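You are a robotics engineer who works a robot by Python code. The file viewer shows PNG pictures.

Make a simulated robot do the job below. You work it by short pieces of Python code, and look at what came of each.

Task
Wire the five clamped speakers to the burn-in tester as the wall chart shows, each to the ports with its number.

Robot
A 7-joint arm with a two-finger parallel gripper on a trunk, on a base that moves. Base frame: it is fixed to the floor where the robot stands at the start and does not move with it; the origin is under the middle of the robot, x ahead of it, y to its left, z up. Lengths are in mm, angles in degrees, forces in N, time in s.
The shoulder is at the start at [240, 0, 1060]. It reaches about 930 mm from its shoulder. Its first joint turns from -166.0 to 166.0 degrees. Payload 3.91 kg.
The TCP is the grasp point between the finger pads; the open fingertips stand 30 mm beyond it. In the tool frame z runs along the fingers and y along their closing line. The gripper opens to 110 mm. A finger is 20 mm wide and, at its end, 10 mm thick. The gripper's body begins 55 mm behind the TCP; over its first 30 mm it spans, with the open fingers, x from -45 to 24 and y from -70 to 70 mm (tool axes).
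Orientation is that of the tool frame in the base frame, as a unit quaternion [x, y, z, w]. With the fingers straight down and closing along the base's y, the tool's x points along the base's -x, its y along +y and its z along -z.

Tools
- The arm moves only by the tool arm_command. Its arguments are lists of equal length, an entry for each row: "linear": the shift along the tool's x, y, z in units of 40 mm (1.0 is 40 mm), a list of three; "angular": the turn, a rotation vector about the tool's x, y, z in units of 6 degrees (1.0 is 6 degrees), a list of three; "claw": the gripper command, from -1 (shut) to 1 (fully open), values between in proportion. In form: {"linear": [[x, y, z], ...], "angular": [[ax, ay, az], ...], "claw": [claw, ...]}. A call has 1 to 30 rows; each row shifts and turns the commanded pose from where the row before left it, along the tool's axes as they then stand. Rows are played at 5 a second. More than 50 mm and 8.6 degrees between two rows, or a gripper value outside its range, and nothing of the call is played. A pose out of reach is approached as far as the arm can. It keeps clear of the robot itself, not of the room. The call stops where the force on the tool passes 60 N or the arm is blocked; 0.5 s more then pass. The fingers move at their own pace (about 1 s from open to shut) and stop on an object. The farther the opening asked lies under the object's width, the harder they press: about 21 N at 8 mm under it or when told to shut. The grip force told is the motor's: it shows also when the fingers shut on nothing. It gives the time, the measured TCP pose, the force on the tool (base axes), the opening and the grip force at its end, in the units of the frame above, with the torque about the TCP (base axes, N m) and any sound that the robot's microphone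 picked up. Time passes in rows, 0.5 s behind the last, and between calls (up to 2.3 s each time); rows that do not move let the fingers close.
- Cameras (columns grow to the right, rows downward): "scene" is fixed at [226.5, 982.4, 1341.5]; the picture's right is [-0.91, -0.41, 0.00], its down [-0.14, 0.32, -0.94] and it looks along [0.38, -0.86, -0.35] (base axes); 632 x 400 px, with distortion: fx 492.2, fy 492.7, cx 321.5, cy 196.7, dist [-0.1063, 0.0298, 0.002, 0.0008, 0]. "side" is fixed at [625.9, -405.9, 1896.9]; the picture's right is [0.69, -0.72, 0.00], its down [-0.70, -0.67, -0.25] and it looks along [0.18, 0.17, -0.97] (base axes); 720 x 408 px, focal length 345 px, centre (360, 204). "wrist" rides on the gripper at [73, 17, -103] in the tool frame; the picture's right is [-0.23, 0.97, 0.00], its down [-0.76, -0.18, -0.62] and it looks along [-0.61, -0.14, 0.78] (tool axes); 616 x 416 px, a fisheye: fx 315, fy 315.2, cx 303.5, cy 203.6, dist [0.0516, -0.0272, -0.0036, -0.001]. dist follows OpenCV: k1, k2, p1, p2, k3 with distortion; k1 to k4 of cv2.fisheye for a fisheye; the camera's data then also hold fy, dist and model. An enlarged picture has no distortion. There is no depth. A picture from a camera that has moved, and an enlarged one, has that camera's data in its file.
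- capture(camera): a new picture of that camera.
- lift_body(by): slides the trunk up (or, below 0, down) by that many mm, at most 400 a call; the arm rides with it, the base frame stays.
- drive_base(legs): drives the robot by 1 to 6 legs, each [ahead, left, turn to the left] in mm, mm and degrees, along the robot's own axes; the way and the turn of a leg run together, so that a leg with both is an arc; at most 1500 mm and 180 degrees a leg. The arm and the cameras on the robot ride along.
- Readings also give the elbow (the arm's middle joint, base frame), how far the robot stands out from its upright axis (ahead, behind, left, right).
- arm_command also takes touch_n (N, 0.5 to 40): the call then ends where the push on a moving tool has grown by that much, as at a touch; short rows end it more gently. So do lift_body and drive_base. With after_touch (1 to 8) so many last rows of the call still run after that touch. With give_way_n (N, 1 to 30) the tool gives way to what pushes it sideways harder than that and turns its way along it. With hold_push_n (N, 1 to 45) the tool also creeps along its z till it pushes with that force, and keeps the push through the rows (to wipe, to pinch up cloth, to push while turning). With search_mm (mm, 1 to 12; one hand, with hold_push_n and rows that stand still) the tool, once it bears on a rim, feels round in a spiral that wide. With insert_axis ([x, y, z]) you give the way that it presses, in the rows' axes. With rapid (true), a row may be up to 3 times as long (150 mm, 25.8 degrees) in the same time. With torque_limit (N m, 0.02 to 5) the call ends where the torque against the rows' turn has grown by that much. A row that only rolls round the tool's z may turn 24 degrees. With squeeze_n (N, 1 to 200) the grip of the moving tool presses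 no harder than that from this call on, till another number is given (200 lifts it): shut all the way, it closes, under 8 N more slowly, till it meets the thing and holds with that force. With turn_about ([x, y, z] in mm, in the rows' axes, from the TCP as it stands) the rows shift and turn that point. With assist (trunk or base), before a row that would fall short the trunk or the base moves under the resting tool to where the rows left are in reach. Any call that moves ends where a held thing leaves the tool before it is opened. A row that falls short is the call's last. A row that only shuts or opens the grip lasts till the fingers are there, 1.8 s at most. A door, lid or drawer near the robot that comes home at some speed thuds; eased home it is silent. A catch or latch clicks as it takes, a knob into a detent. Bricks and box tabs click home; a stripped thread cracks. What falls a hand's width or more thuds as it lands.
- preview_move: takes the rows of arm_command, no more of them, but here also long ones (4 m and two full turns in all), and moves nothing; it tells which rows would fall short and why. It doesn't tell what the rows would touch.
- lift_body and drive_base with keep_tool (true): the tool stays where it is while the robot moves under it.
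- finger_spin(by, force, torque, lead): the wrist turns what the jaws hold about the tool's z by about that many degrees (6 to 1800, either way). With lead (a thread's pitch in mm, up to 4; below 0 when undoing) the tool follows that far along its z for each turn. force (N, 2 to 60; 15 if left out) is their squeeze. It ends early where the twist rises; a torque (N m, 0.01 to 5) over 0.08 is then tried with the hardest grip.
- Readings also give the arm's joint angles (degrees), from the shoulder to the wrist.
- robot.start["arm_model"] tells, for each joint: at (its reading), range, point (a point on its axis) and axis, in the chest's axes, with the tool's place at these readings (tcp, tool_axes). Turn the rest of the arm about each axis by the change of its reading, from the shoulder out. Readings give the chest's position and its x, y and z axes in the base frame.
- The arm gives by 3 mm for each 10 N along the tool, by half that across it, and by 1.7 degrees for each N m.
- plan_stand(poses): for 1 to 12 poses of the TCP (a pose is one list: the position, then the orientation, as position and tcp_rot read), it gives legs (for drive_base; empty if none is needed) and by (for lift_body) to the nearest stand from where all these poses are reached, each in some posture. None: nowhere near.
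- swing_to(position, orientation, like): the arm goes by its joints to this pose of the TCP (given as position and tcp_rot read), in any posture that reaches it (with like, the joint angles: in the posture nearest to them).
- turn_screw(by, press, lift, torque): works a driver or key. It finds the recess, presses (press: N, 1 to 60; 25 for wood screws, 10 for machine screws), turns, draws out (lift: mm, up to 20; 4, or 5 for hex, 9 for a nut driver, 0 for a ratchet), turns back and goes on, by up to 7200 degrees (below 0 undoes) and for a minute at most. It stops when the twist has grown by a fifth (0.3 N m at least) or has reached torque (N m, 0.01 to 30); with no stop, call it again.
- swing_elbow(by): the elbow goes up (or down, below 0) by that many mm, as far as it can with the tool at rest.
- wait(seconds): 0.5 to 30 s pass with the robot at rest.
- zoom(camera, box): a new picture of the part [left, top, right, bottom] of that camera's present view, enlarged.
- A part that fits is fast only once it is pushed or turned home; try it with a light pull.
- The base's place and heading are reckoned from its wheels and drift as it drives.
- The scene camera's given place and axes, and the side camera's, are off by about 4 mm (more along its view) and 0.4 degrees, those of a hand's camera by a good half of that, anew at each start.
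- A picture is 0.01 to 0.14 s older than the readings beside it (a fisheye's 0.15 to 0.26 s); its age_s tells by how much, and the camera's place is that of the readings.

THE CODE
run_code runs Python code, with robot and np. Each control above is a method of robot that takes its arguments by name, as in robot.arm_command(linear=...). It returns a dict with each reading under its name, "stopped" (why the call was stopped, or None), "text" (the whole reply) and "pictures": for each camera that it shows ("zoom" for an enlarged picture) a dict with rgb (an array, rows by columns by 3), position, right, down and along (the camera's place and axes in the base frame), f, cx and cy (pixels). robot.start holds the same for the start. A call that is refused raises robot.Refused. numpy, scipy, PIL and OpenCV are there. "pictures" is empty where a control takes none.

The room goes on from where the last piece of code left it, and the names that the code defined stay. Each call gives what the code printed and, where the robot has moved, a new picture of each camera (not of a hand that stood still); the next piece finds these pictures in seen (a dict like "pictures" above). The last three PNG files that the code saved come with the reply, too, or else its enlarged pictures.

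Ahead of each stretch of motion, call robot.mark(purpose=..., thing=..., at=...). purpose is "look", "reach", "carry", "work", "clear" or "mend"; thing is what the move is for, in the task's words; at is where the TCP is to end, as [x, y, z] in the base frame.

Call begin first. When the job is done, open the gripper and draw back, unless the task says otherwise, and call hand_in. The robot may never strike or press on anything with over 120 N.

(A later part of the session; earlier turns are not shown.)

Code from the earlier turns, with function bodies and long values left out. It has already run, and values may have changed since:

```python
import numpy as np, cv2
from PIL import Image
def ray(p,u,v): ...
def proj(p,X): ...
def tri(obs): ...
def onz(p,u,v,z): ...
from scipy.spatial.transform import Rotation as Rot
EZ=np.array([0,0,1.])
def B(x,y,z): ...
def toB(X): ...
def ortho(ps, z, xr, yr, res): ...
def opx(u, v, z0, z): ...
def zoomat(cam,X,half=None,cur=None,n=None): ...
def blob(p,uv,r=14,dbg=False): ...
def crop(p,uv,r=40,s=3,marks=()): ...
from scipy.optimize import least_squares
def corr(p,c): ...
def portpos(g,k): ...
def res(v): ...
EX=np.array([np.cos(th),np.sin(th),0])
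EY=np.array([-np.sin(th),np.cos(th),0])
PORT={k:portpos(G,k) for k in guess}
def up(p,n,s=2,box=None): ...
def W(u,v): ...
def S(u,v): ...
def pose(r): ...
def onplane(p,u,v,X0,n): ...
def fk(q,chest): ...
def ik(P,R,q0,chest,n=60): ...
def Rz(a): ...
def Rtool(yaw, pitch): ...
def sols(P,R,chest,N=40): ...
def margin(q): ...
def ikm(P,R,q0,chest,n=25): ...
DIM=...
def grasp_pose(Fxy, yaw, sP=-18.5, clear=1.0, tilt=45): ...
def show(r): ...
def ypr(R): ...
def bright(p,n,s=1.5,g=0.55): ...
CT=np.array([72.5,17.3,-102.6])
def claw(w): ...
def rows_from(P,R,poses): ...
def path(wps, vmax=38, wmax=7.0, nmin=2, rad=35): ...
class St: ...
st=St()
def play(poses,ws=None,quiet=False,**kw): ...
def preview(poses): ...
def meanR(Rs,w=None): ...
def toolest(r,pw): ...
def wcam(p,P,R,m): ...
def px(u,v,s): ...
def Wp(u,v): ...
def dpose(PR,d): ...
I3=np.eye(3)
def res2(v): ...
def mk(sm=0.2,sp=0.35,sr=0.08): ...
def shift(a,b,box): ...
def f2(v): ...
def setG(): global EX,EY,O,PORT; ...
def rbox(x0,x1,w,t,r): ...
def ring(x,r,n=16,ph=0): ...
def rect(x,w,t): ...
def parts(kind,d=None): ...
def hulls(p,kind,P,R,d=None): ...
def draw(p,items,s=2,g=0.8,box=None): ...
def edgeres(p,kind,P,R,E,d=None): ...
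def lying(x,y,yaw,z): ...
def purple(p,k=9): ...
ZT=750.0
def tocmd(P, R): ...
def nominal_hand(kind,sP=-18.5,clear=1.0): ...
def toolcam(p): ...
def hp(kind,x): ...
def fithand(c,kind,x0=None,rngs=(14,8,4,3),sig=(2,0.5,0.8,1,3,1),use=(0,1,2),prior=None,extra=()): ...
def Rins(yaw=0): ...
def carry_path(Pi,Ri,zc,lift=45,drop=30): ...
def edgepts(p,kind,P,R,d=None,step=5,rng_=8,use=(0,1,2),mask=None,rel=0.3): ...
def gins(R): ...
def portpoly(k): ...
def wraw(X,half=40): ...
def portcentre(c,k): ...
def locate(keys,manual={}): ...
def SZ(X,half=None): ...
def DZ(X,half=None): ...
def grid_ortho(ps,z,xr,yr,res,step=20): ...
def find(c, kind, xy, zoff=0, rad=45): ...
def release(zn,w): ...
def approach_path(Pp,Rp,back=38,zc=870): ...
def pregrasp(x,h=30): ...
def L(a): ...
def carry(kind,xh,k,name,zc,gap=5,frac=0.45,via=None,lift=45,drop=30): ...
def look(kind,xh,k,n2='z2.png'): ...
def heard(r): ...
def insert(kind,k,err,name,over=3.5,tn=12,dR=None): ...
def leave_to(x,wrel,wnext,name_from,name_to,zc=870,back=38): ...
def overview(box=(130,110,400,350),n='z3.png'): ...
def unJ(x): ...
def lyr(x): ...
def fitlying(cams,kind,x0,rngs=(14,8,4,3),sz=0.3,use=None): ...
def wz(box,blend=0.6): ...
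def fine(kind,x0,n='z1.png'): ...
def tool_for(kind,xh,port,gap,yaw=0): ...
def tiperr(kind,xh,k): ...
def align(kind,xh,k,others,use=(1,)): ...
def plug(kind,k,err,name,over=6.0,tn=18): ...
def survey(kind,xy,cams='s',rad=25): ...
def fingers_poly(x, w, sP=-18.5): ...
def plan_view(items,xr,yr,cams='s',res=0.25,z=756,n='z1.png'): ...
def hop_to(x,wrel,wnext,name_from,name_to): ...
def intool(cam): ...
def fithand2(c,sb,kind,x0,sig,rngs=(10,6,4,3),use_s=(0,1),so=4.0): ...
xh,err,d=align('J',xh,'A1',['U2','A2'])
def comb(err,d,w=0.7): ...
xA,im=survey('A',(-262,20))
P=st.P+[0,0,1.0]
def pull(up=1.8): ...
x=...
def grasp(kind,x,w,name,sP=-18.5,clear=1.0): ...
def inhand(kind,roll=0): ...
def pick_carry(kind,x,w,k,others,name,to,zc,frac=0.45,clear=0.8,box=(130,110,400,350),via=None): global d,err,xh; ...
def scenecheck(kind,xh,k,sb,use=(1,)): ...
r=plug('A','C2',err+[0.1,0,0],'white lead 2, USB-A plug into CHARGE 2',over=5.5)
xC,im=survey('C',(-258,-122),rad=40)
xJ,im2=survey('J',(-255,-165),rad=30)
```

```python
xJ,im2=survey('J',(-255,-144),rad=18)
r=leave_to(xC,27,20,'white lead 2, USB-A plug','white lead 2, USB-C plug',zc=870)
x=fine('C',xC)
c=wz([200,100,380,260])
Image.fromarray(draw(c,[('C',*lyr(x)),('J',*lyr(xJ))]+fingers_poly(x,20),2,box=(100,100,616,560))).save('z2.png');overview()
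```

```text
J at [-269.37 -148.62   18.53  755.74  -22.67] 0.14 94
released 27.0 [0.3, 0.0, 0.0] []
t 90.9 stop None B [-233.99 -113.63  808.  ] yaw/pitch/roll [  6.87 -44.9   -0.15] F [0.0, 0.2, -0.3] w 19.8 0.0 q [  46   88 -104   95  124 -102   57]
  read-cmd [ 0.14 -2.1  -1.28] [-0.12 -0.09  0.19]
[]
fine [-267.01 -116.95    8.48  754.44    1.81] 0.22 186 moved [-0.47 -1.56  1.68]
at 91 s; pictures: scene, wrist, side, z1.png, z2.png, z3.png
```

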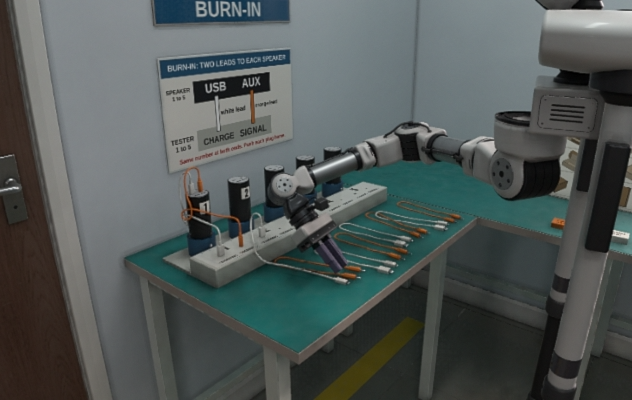

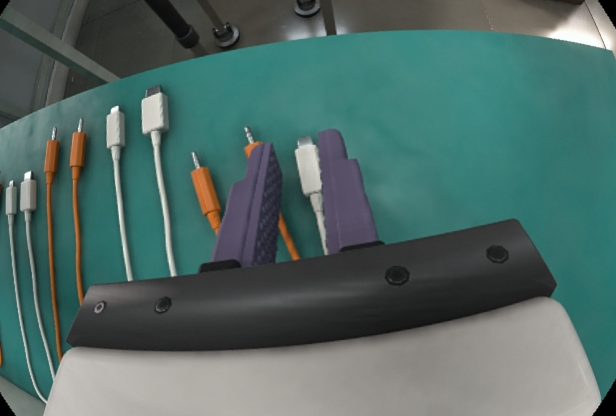

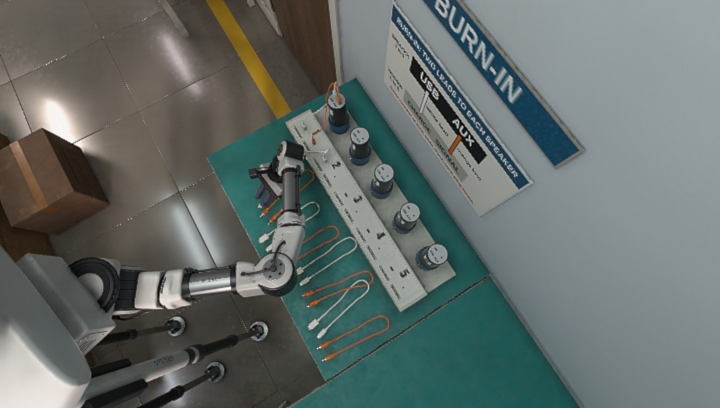

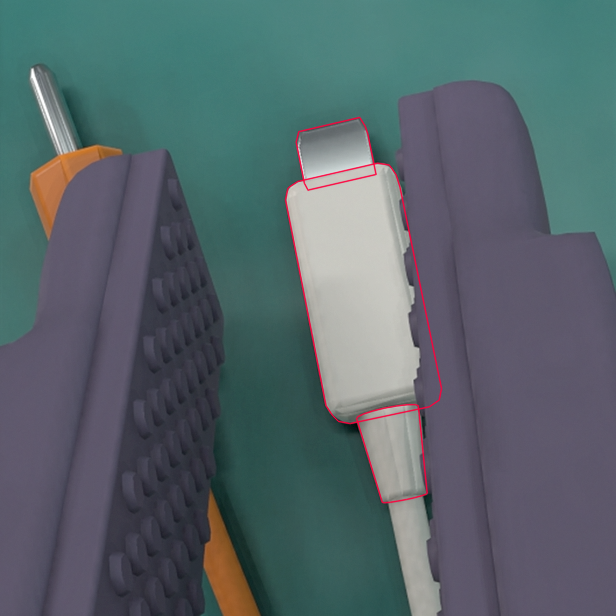

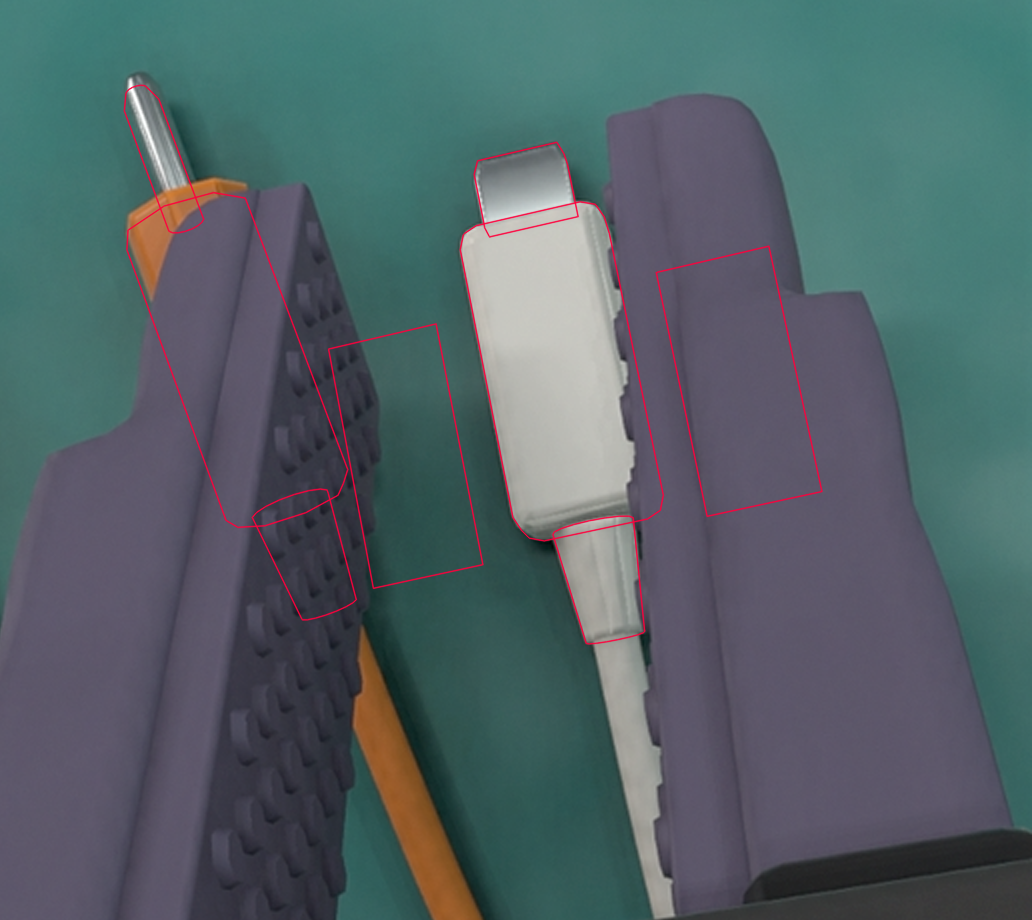

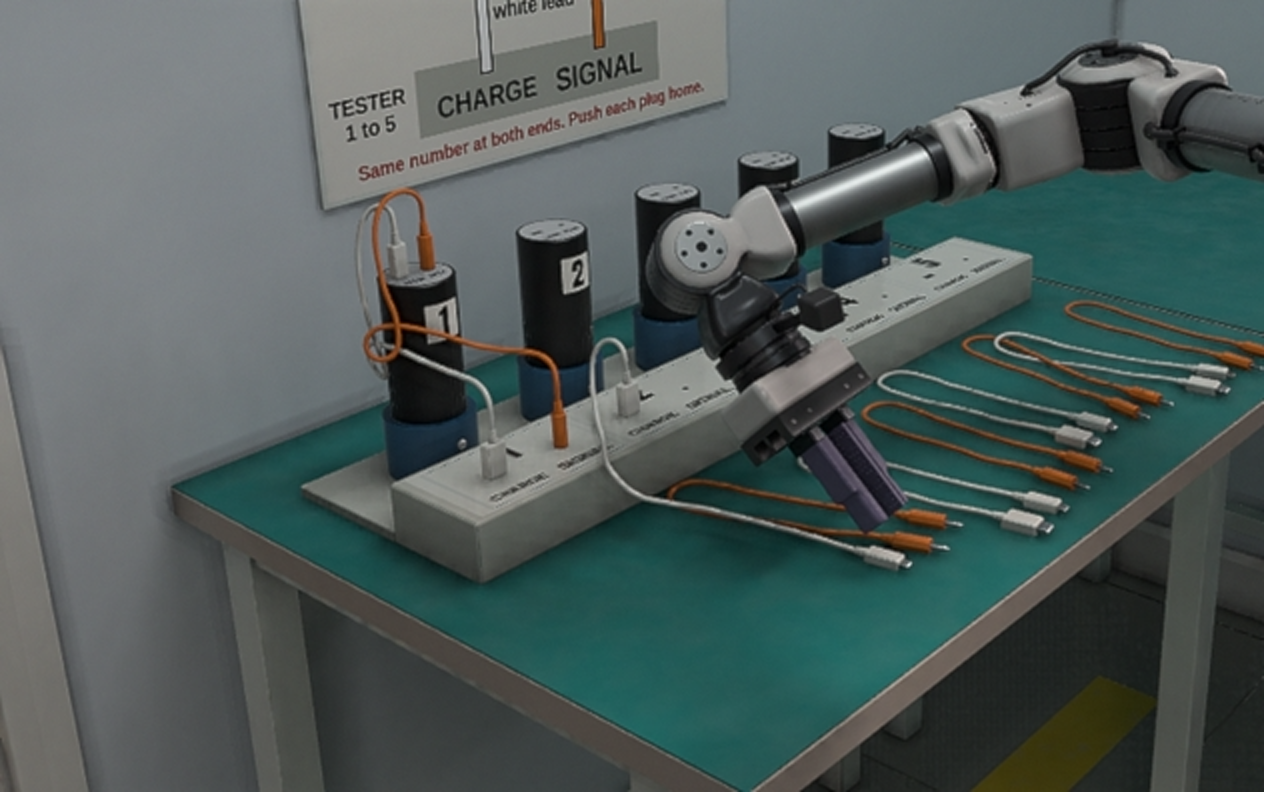

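```python
xg=x.copy();xg[1]+=1.0
pick_carry('C',xg,20,'U2',['A2','U3'],'white lead 2, USB-C plug','speaker 2 USB',972,box=(130,90,370,310))
```

```text
move [ -1.16   1.93 -29.54]
t 93.6 stop None B [-234.55 -109.54  778.2 ] yaw/pitch/roll [  8.27 -44.96  -0.08] F [0.1, 0.0, -0.3] w 12.2 21.3 q [  44   85 -105   93  121 -101   55]
  read-cmd [ 0.74  0.06 -1.54] [-0.23 -0.14  0.07]
inhand [ 0.5  -0.1  -0.64  1.85 -0.04 -1.06] 0.39 172 | two cams [ 0.55 -0.09 -0.77  1.34 -0.83 -1.18 -5.46 -5.48] 0.36 [168, 72] | plug [-267.05 -114.37  753.62] tool [  8.26 -44.97  -0.16]
t 97.7 stop None B [  96.68 -127.27  970.4 ] yaw/pitch/roll [ 2.1  45.14 -1.59] F [-0.2, 0.1, -0.2] w 12.1 20.5 q [ 47 104 -96  89  63 -62  66]
  read-cmd [ 0.58 -0.87  1.17] [-0.09 -0.1   0.06]
[]
U2 area 0.89 dpx [0.4  0.73]
A2 area 1.05 dpx [ 1.81 -0.04]
U3 area 0.91 dpx [ 6.75 -3.05]
pose corr [-0.74  0.18  0.28] [-0.1   0.04 -0.04] res [-0.1 -0.   0.3 -0.2 -0.1  0.2]
inhand now [ 0.35 -0.04 -0.33  0.97 -0.24 -0.6 ] 0.64 154
tip err [ 0.42 -0.38  6.22] lean ex,ey / yaw [-0.07 -0.72 -0.06]
scene: port px [0.24 0.74] area 0.78 depth shift along wrist ray [-0.67] 9
at 98 s; pictures: scene, wrist, side, z2.png, z1.png, z3.png
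```

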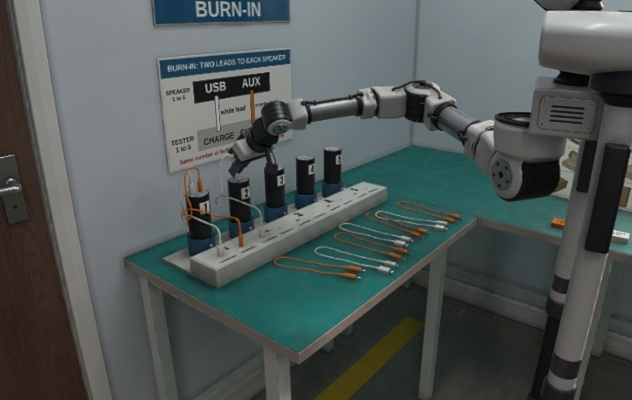

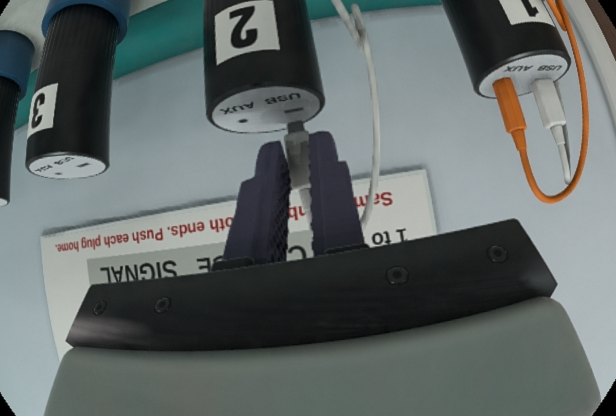

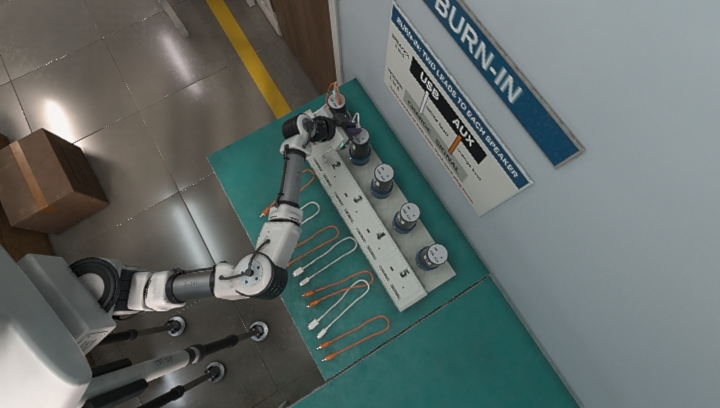

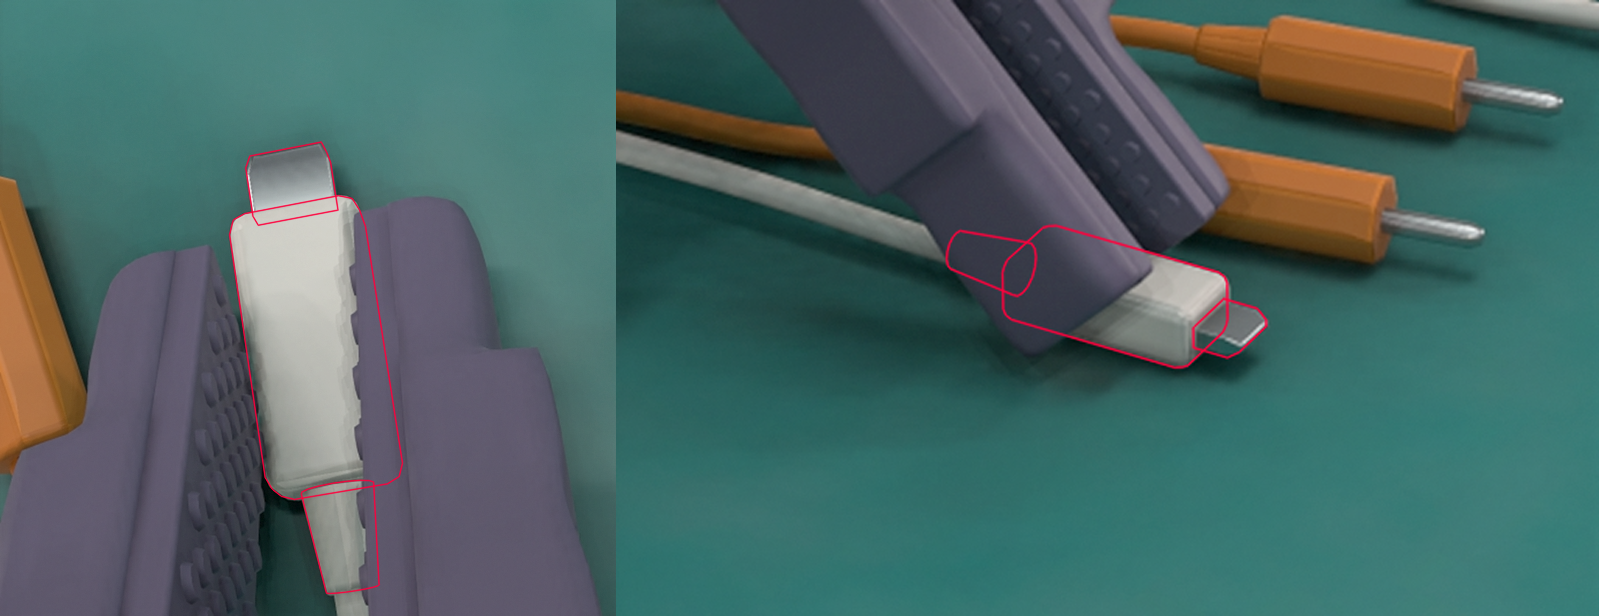

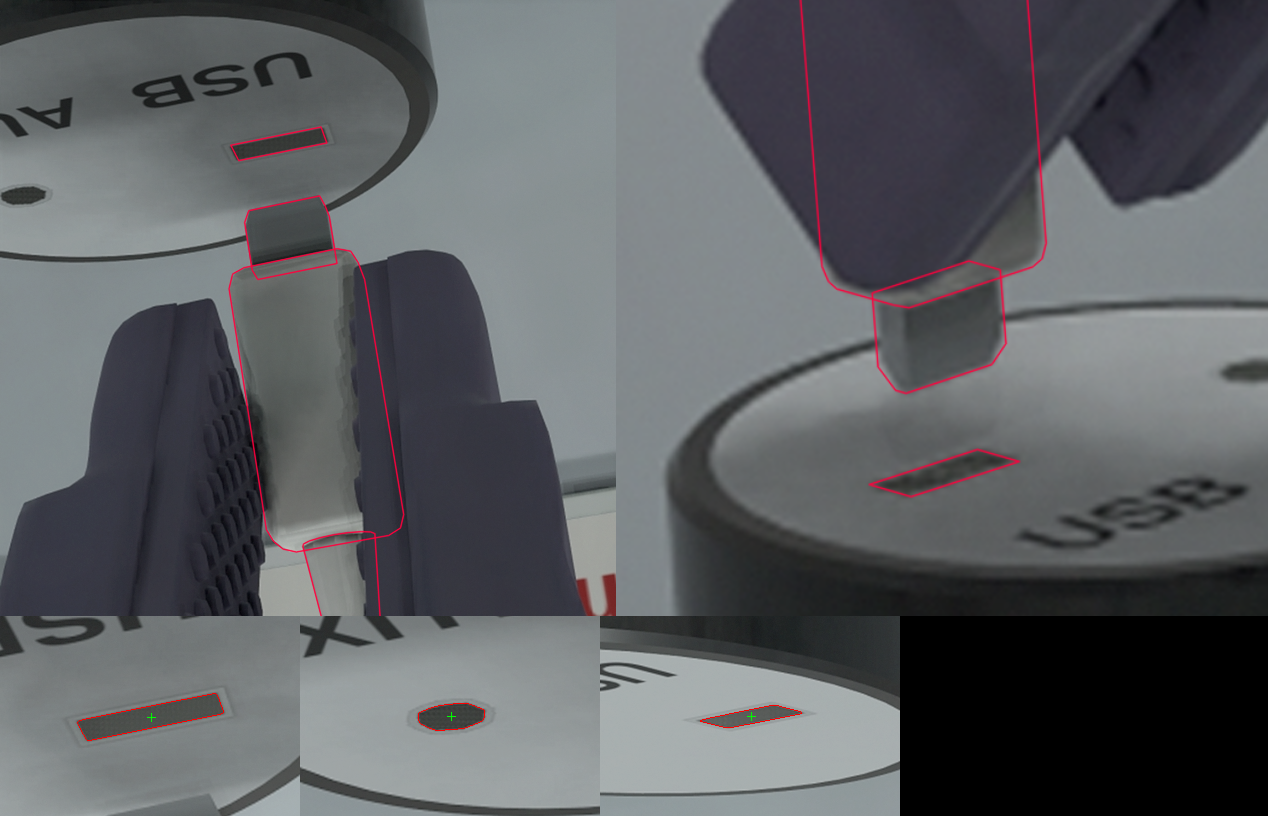

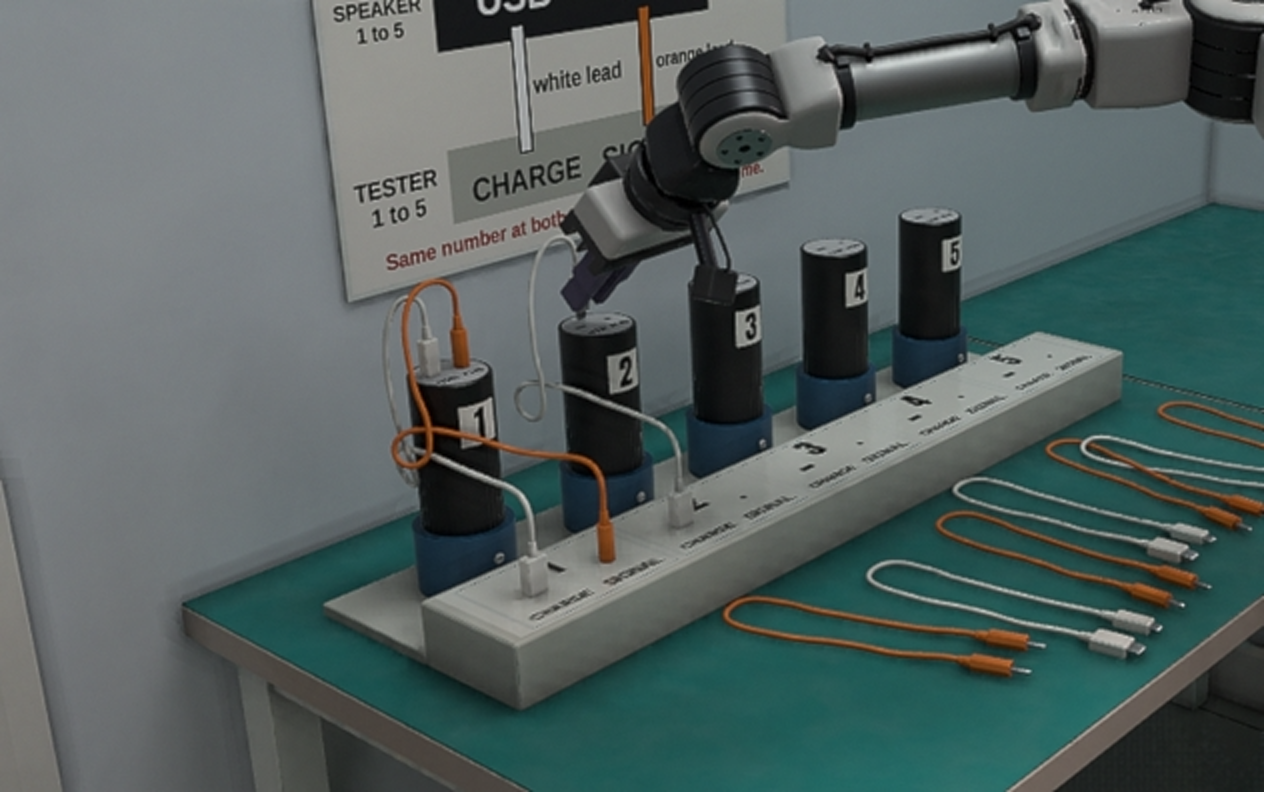

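```python
r=plug('C','U2',comb(err,d,0.85),'white lead 2, USB-C plug into speaker 2 USB',over=6.5)
xJ,im=survey('J',(-255,-144),rad=18);xJb,im2=survey('J',(-245,-180),rad=18);Image.fromarray(np.hstack([im,im2])).save('z3.png')
```

```text
t 99.5 stop None B [  96.51 -125.45  957.8 ] yaw/pitch/roll [ 2.07 45.94 -1.87] F [1.1, -1.6, 9.3] w 12.1 20.9 q [ 47 103 -98  90  60 -61  68]
  read-cmd [0.31 0.63 8.  ] [-0.45 -0.83 -0.18]
['heard: snap']
t 100.5 stop None B [  96.08 -125.36  957.  ] yaw/pitch/roll [ 2.25 44.91 -1.92] F [-0.7, -1.5, -3.6] w 12.1 21.5 q [ 47 103 -97  89  62 -61  67]
  read-cmd [-0.13  0.72 -1.1 ] [-0.27  0.18 -0.03]
[] mean [-1.89, -1.02, -2.07]
J at [-269.36 -148.64   18.57  755.74  -22.83] 0.13 94
J at [-257.58 -184.58   18.47  755.74    9.1 ] 0.15 92
at 101 s; pictures: scene, wrist, side, z2.png, z3.png
```

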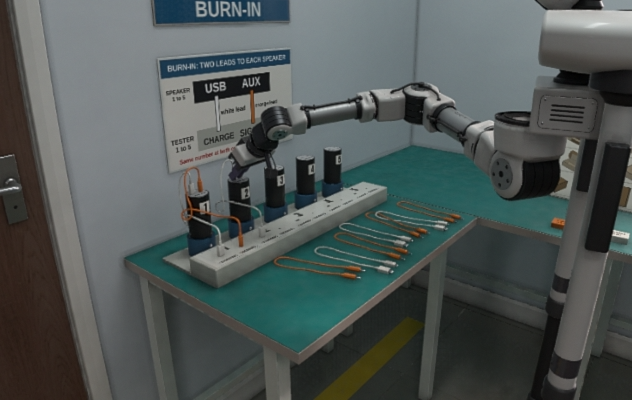

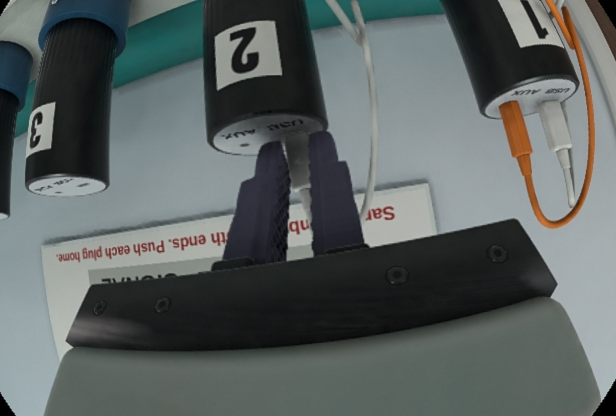

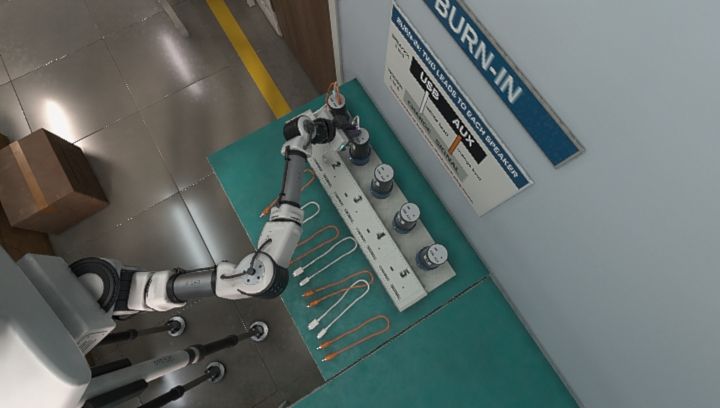

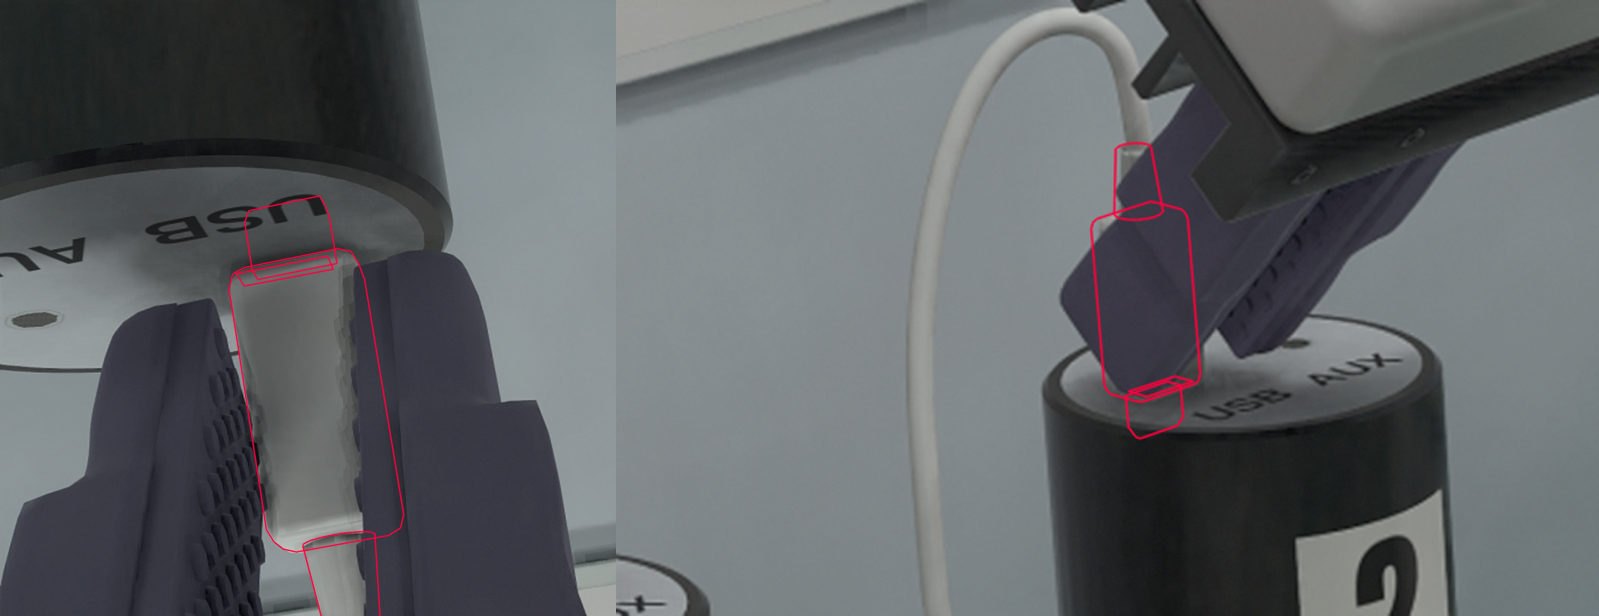

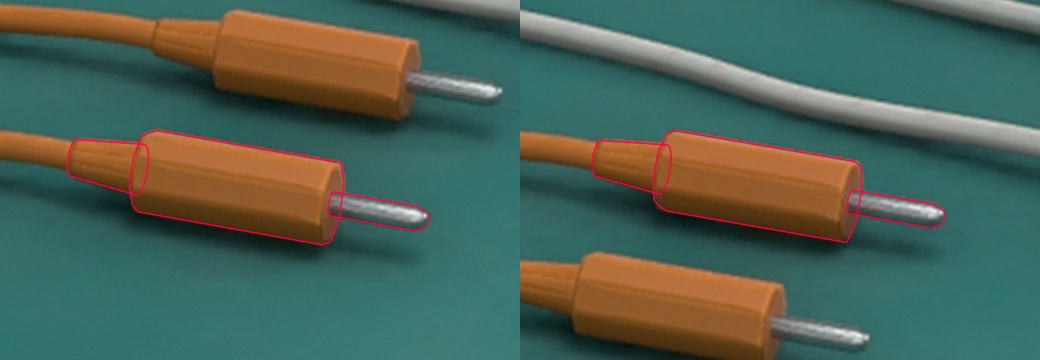

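```python
def reach_check(x):
    Pp,Rp,Pg=pregrasp(x);ps=approach_path(Pp,Rp,zc=950)+[(Pg,Rp)];preview(ps)
reach_check(xJb)
r=leave_to(xJb,21,22,'white lead 2, USB-C plug','orange lead 2, first plug',zc=950)
x=fine('J',xJb);overview()
```

```text
every row is in reach
released 20.7 [0.9, -0.5, 0.6] []
t 105.3 stop None B [-225.69 -174.21  810.2 ] yaw/pitch/roll [ 18.61 -44.72  -0.27] F [0.1, 0.6, -0.9] w 21.7 0.1 q [  47   96 -111   96  123 -102   41]
  read-cmd [0.92 0.03 0.92] [-0.18 -0.3   0.33]
[]
fine [-257.32 -184.07   18.3   755.77   23.39] 0.21 231 moved [ 0.26  0.52 -0.17]
at 105 s; pictures: scene, wrist, side, z1.png, z3.png
```

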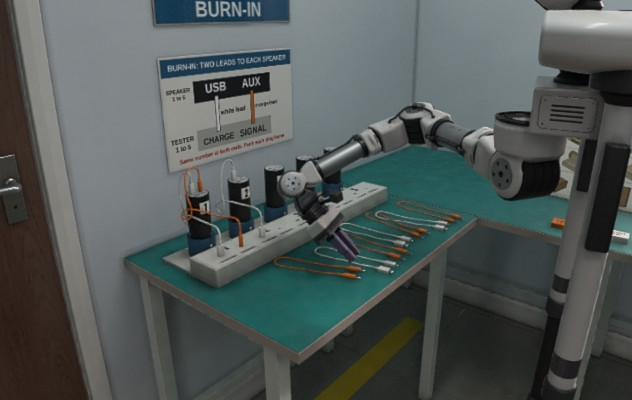

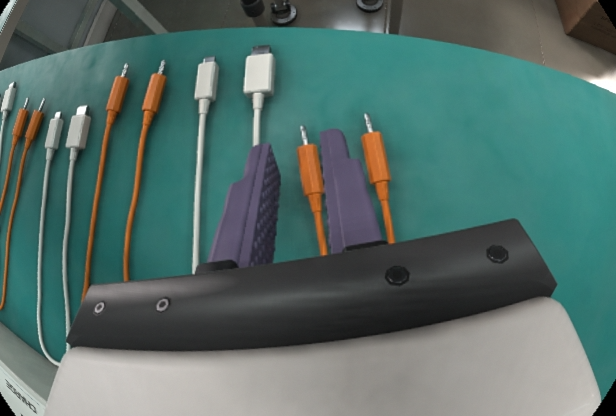

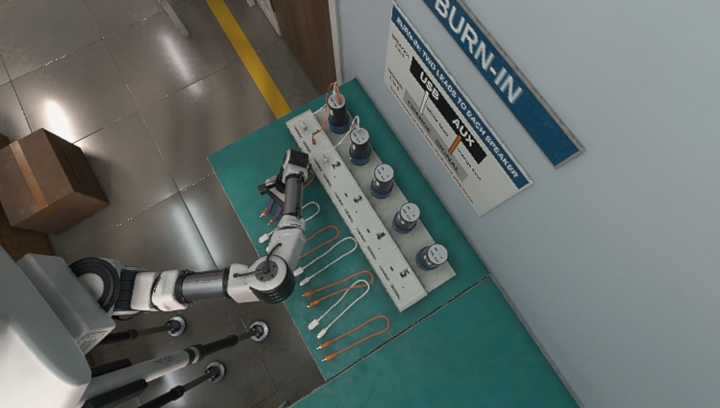

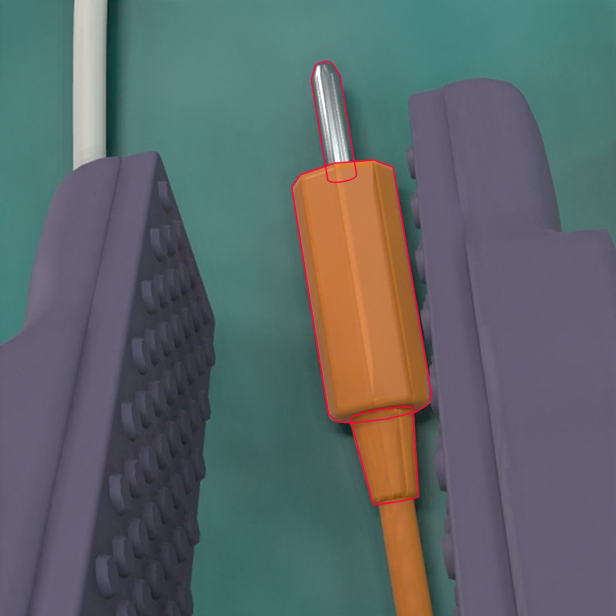

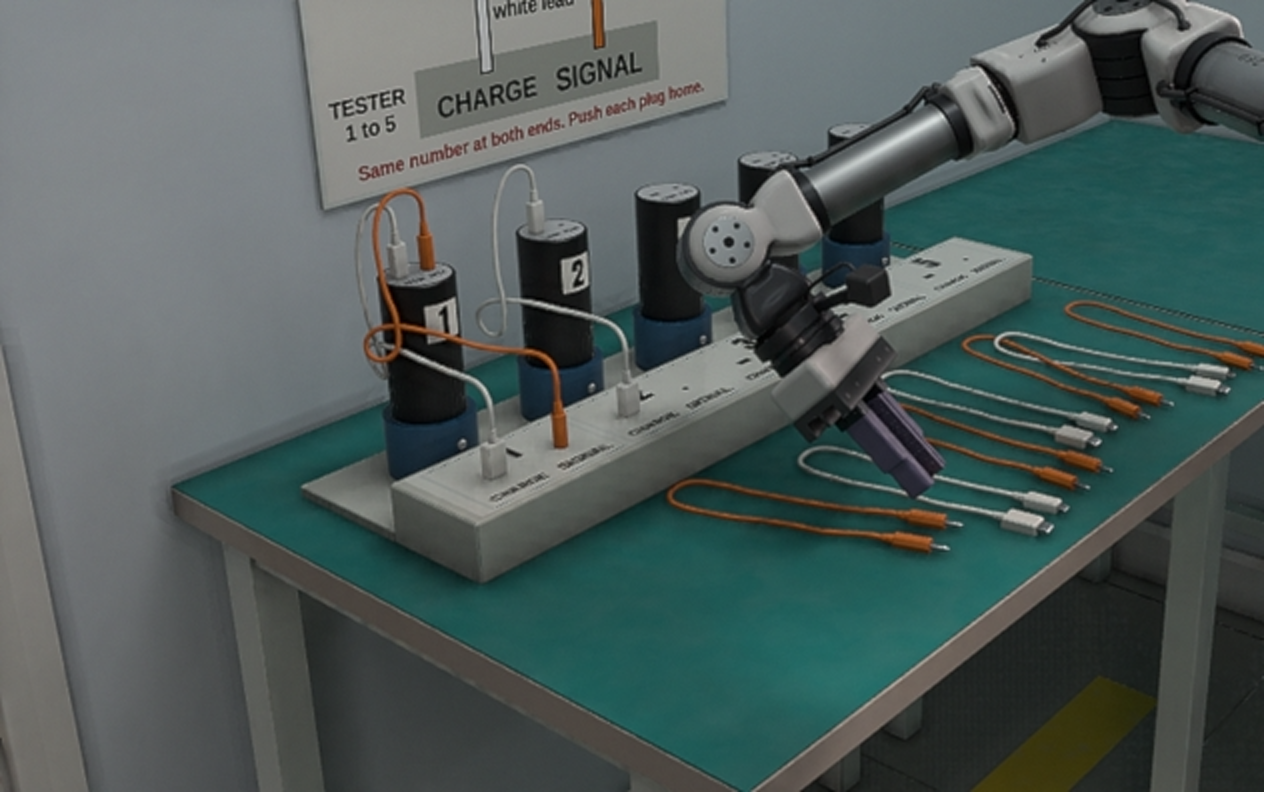

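```python
def pick_carry(kind,x,w,k,others,name,to,zc,frac=0.45,clear=0.8,box=(130,110,400,350),via=None):
    global xh,err,d
    r=grasp(kind,x,w,name,clear=clear)
    xh,ok=inhand(kind,x[4])
    if kind=='C': xh[5]*=0.5;xh[2]+=0.4;xh[0]-=0.1
    if not ok or r['stopped']: print('CHECK FAILED');return
    r=carry(kind,xh,k,name+' to '+to,zc,frac=frac,via=via)
    if r is None or r['stopped']: return
    print(heard(r));xh,err,d=align(kind,xh,k,others);overview(box)
x[4]=22.5/0.7 if abs(x[4])>20 else x[4]
pick_carry('J',x,22,'S2',['C3','S3'],'orange lead 2, first plug','SIGNAL 2',895,clear=0.5)
```

```text
move [ -0.78  -0.03 -30.49]
t 108.2 stop None B [-226.62 -175.8   779.9 ] yaw/pitch/roll [ 18.42 -45.28   0.16] F [-0.6, 0.0, 0.3] w 10.6 21.0 q [  47   93 -113   95  121 -101   40]
  read-cmd [ 0.78 -1.53  1.11] [-0.08 -0.02  0.33]
inhand [-0.32 -0.48  0.2  26.7   0.06 -1.75] 0.24 196 | two cams [-0.37 -0.5   0.3  26.54  0.4  -1.77  0.48 -0.28] 0.21 [189, 73] | plug [-257.45 -184.41  755.96] tool [ 18.29 -45.3    0.06]
t 112.3 stop None B [ -22.91 -172.62  851.6 ] yaw/pitch/roll [ 2.08 44.48 -2.4 ] F [-0.7, 0.7, -0.1] w 10.5 21.7 q [  60  100 -106  116   45  -63   87]
  read-cmd [ 0.45 -0.11  0.42] [-0.02  0.05  0.39]
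[]
S2 area 1.08 dpx [-1.86  8.24]
C3 area 0.94 dpx [6.17 4.64]
S3 area 1.04 dpx [7.95 2.36]
pose corr [-1.15  0.35  0.07] [-0.03  0.04 -0.01] res [ 0.5 -0.3 -0.5  0.3  0.1 -0. ]
inhand now [-0.28 -0.22  0.15 27.47  0.09 -0.77] 0.27 195
tip err [-0.54 -0.28  5.45] lean ex,ey / yaw [ -0.29  -1.09 -27.15]
scene: port px [-0.32  0.73] area 0.9 depth shift along wrist ray [-0.21] 30
at 112 s; pictures: scene, wrist, side, z2.png, z1.png, z3.png
```

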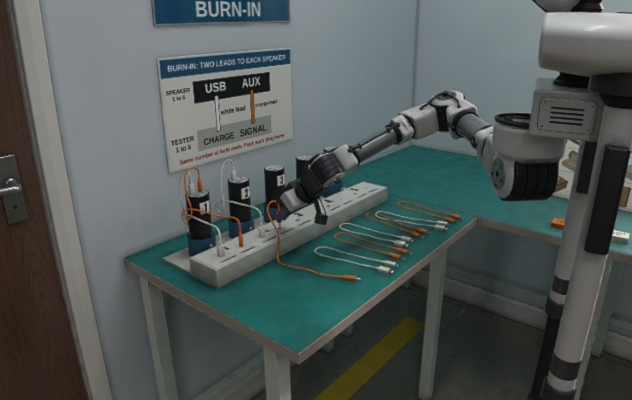

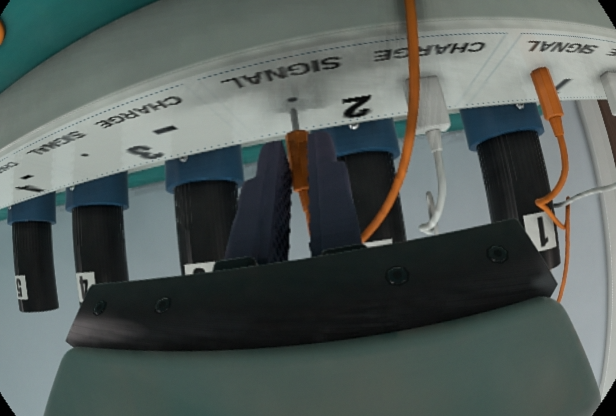

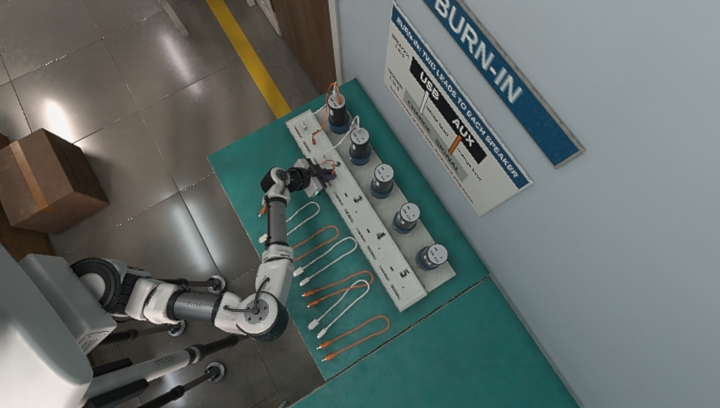

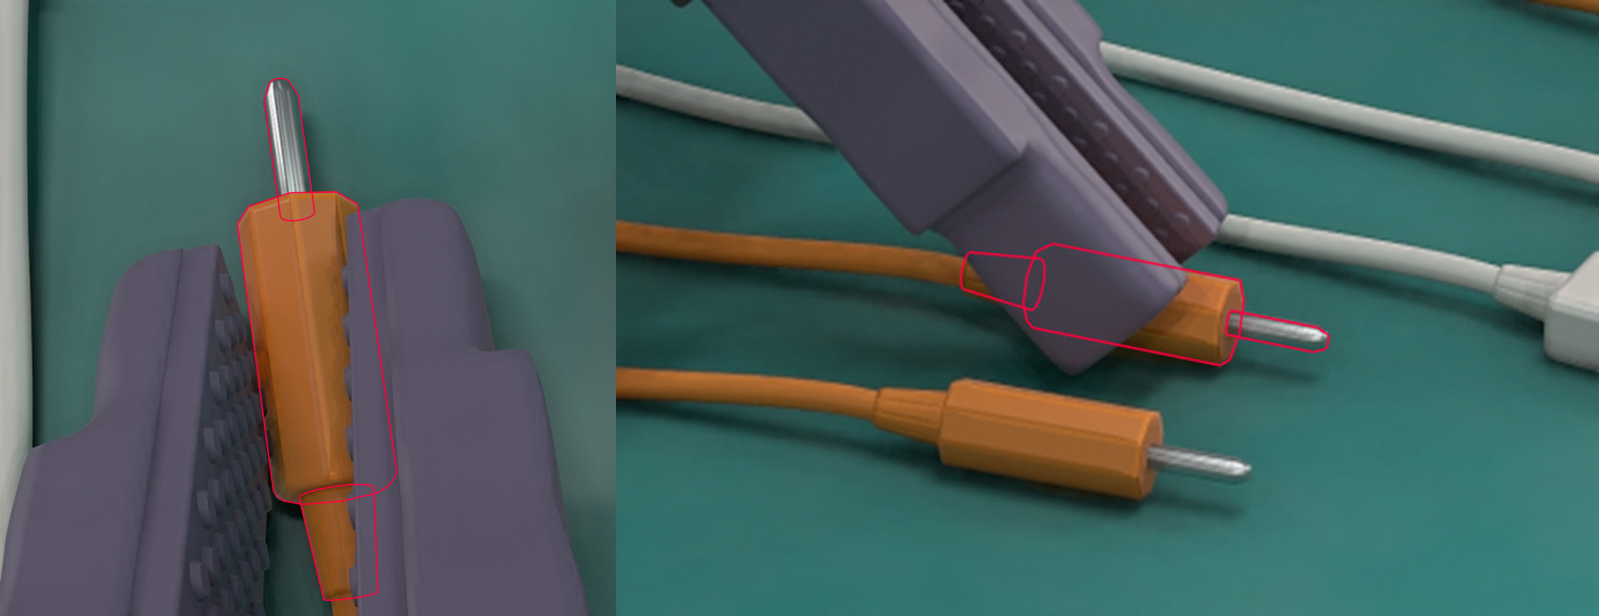

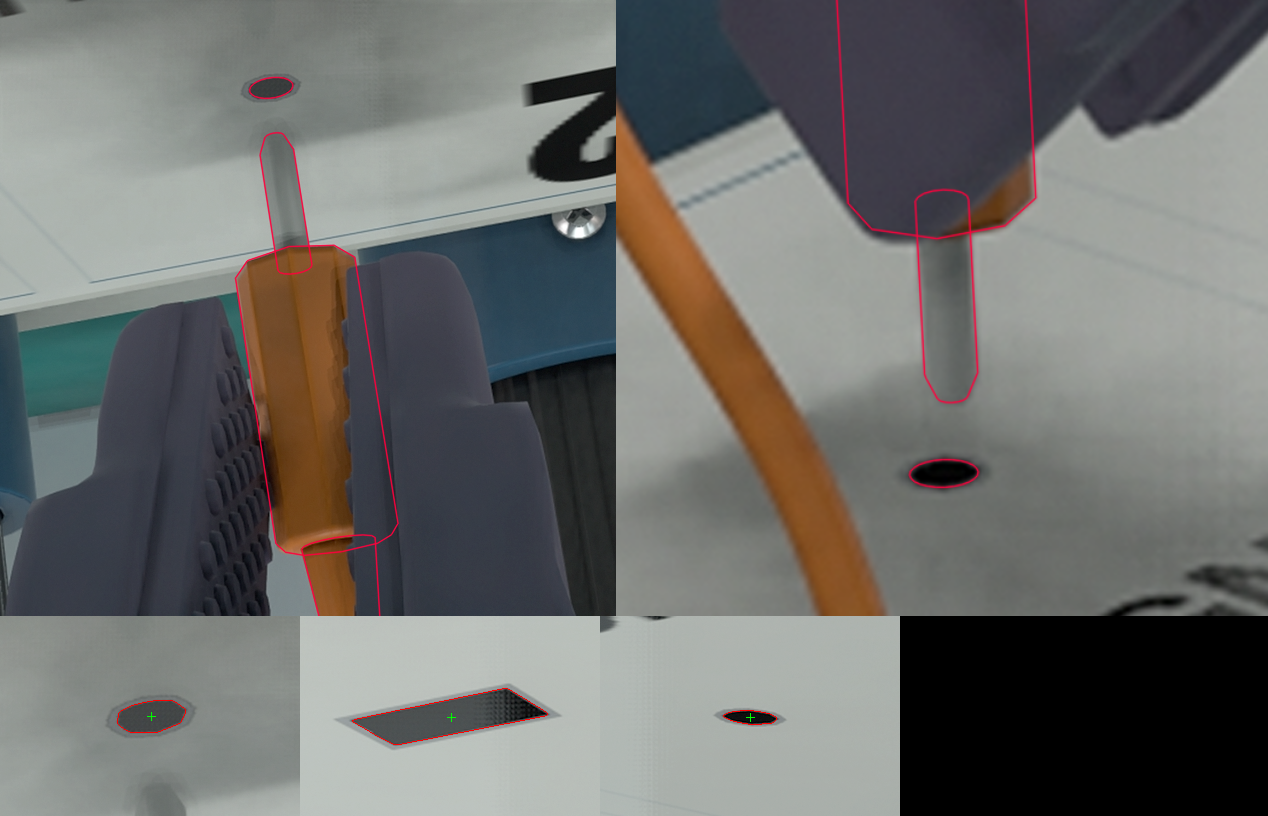

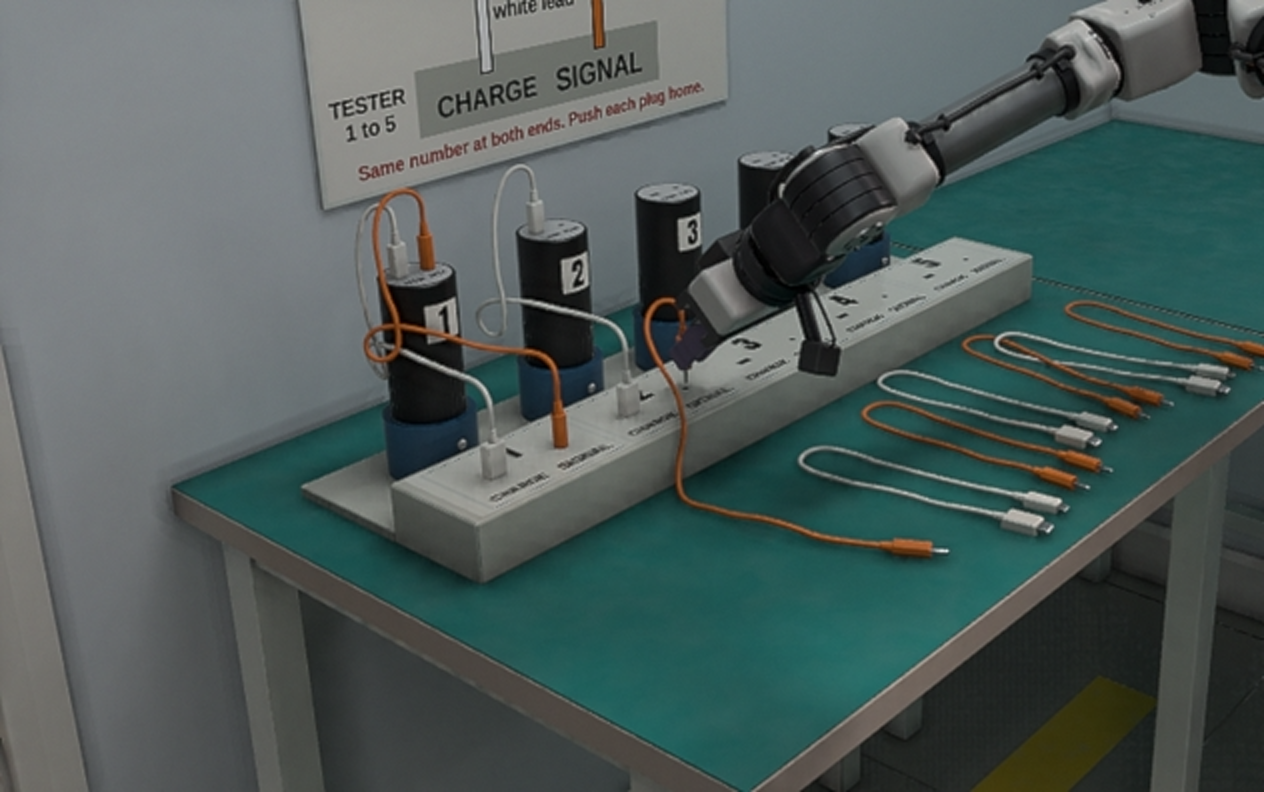

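```python
def insert(kind,k,err,name,over=6,tn=18):
    m=DIM[kind]['m'];_,lean=tiperr(kind,xh,k);Ph,Rh=hp(kind,xh);arm=st.R@(Ph+Rh[:,0]*m)
    dR=Rot.from_rotvec(np.radians(0.8*(-lean[1]*EX+lean[0]*EY))).as_matrix() if np.hypot(*lean[:2])>0.5 else I3
    base=st.P-err[0]*EX-err[1]*EY+arm-dR@arm;D=err[2]+m;st.zh=base[2]-D;R=dR@st.R
    robot.mark(purpose='work',thing=name,at=L(np.r_[base[:2],st.zh]))
    ds=[min(1.2,err[2]/3),err[2]*0.55,err[2]*0.9]
    while ds[-1]<D+over-2.8: ds.append(ds[-1]+2.8)
    ds.append(D+over)
    r=play([(base-EZ*d,R) for d in ds],0,touch_n=tn);print(heard(r));return r
def pull(up=2.0):
    b=st.P.copy();ps=[(np.r_[b[:2],z],st.R) for z in ((b[2]+st.zh+up)/2,st.zh+up,st.zh+up,st.zh+up)]
    r=play(ps,0);print(heard(r),'mean',r.get('mean force'));return r
def plug(kind,k,err,name,over=6.0,tn=18):
    r=insert(kind,k,err,name,over=over,tn=tn)
    if 'snap' in r['text']: r=pull(1.2 if kind=='A' else 2.2)
    else: print('NO SNAP')
    c,sb=look(kind,xh,k);return r
r=plug('J','S2',comb(err,d),'orange lead 2, first plug into SIGNAL 2')
xJ,im=survey('J',(-262,-140),rad=35);Image.fromarray(im).save('z3.png')
```

```text
t 114.8 stop None B [ -23.01 -172.65  832.3 ] yaw/pitch/roll [ 1.11 45.6  -0.75] F [-2.6, 0.9, 12.2] w 10.5 21.0 q [  61   98 -108  116   40  -62   89]
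  read-cmd [-0.13  0.3   6.4 ] [ 0.07 -0.86  0.58]
['heard: snap']
t 115.7 stop None B [ -22.54 -173.25  831.9 ] yaw/pitch/roll [ 0.68 44.85 -0.53] F [-0.7, 2.6, -2.6] w 10.5 21.2 q [  61   98 -108  116   41  -61   88]
  read-cmd [ 0.33 -0.3  -2.2 ] [ 0.39 -0.18  0.3 ]
[] mean [-0.7, 2.56, -2.55]
J at [-273.52 -143.55   27.74  755.74   -4.79] 0.12 98
at 116 s; pictures: scene, wrist, side, z2.png, z3.png
```

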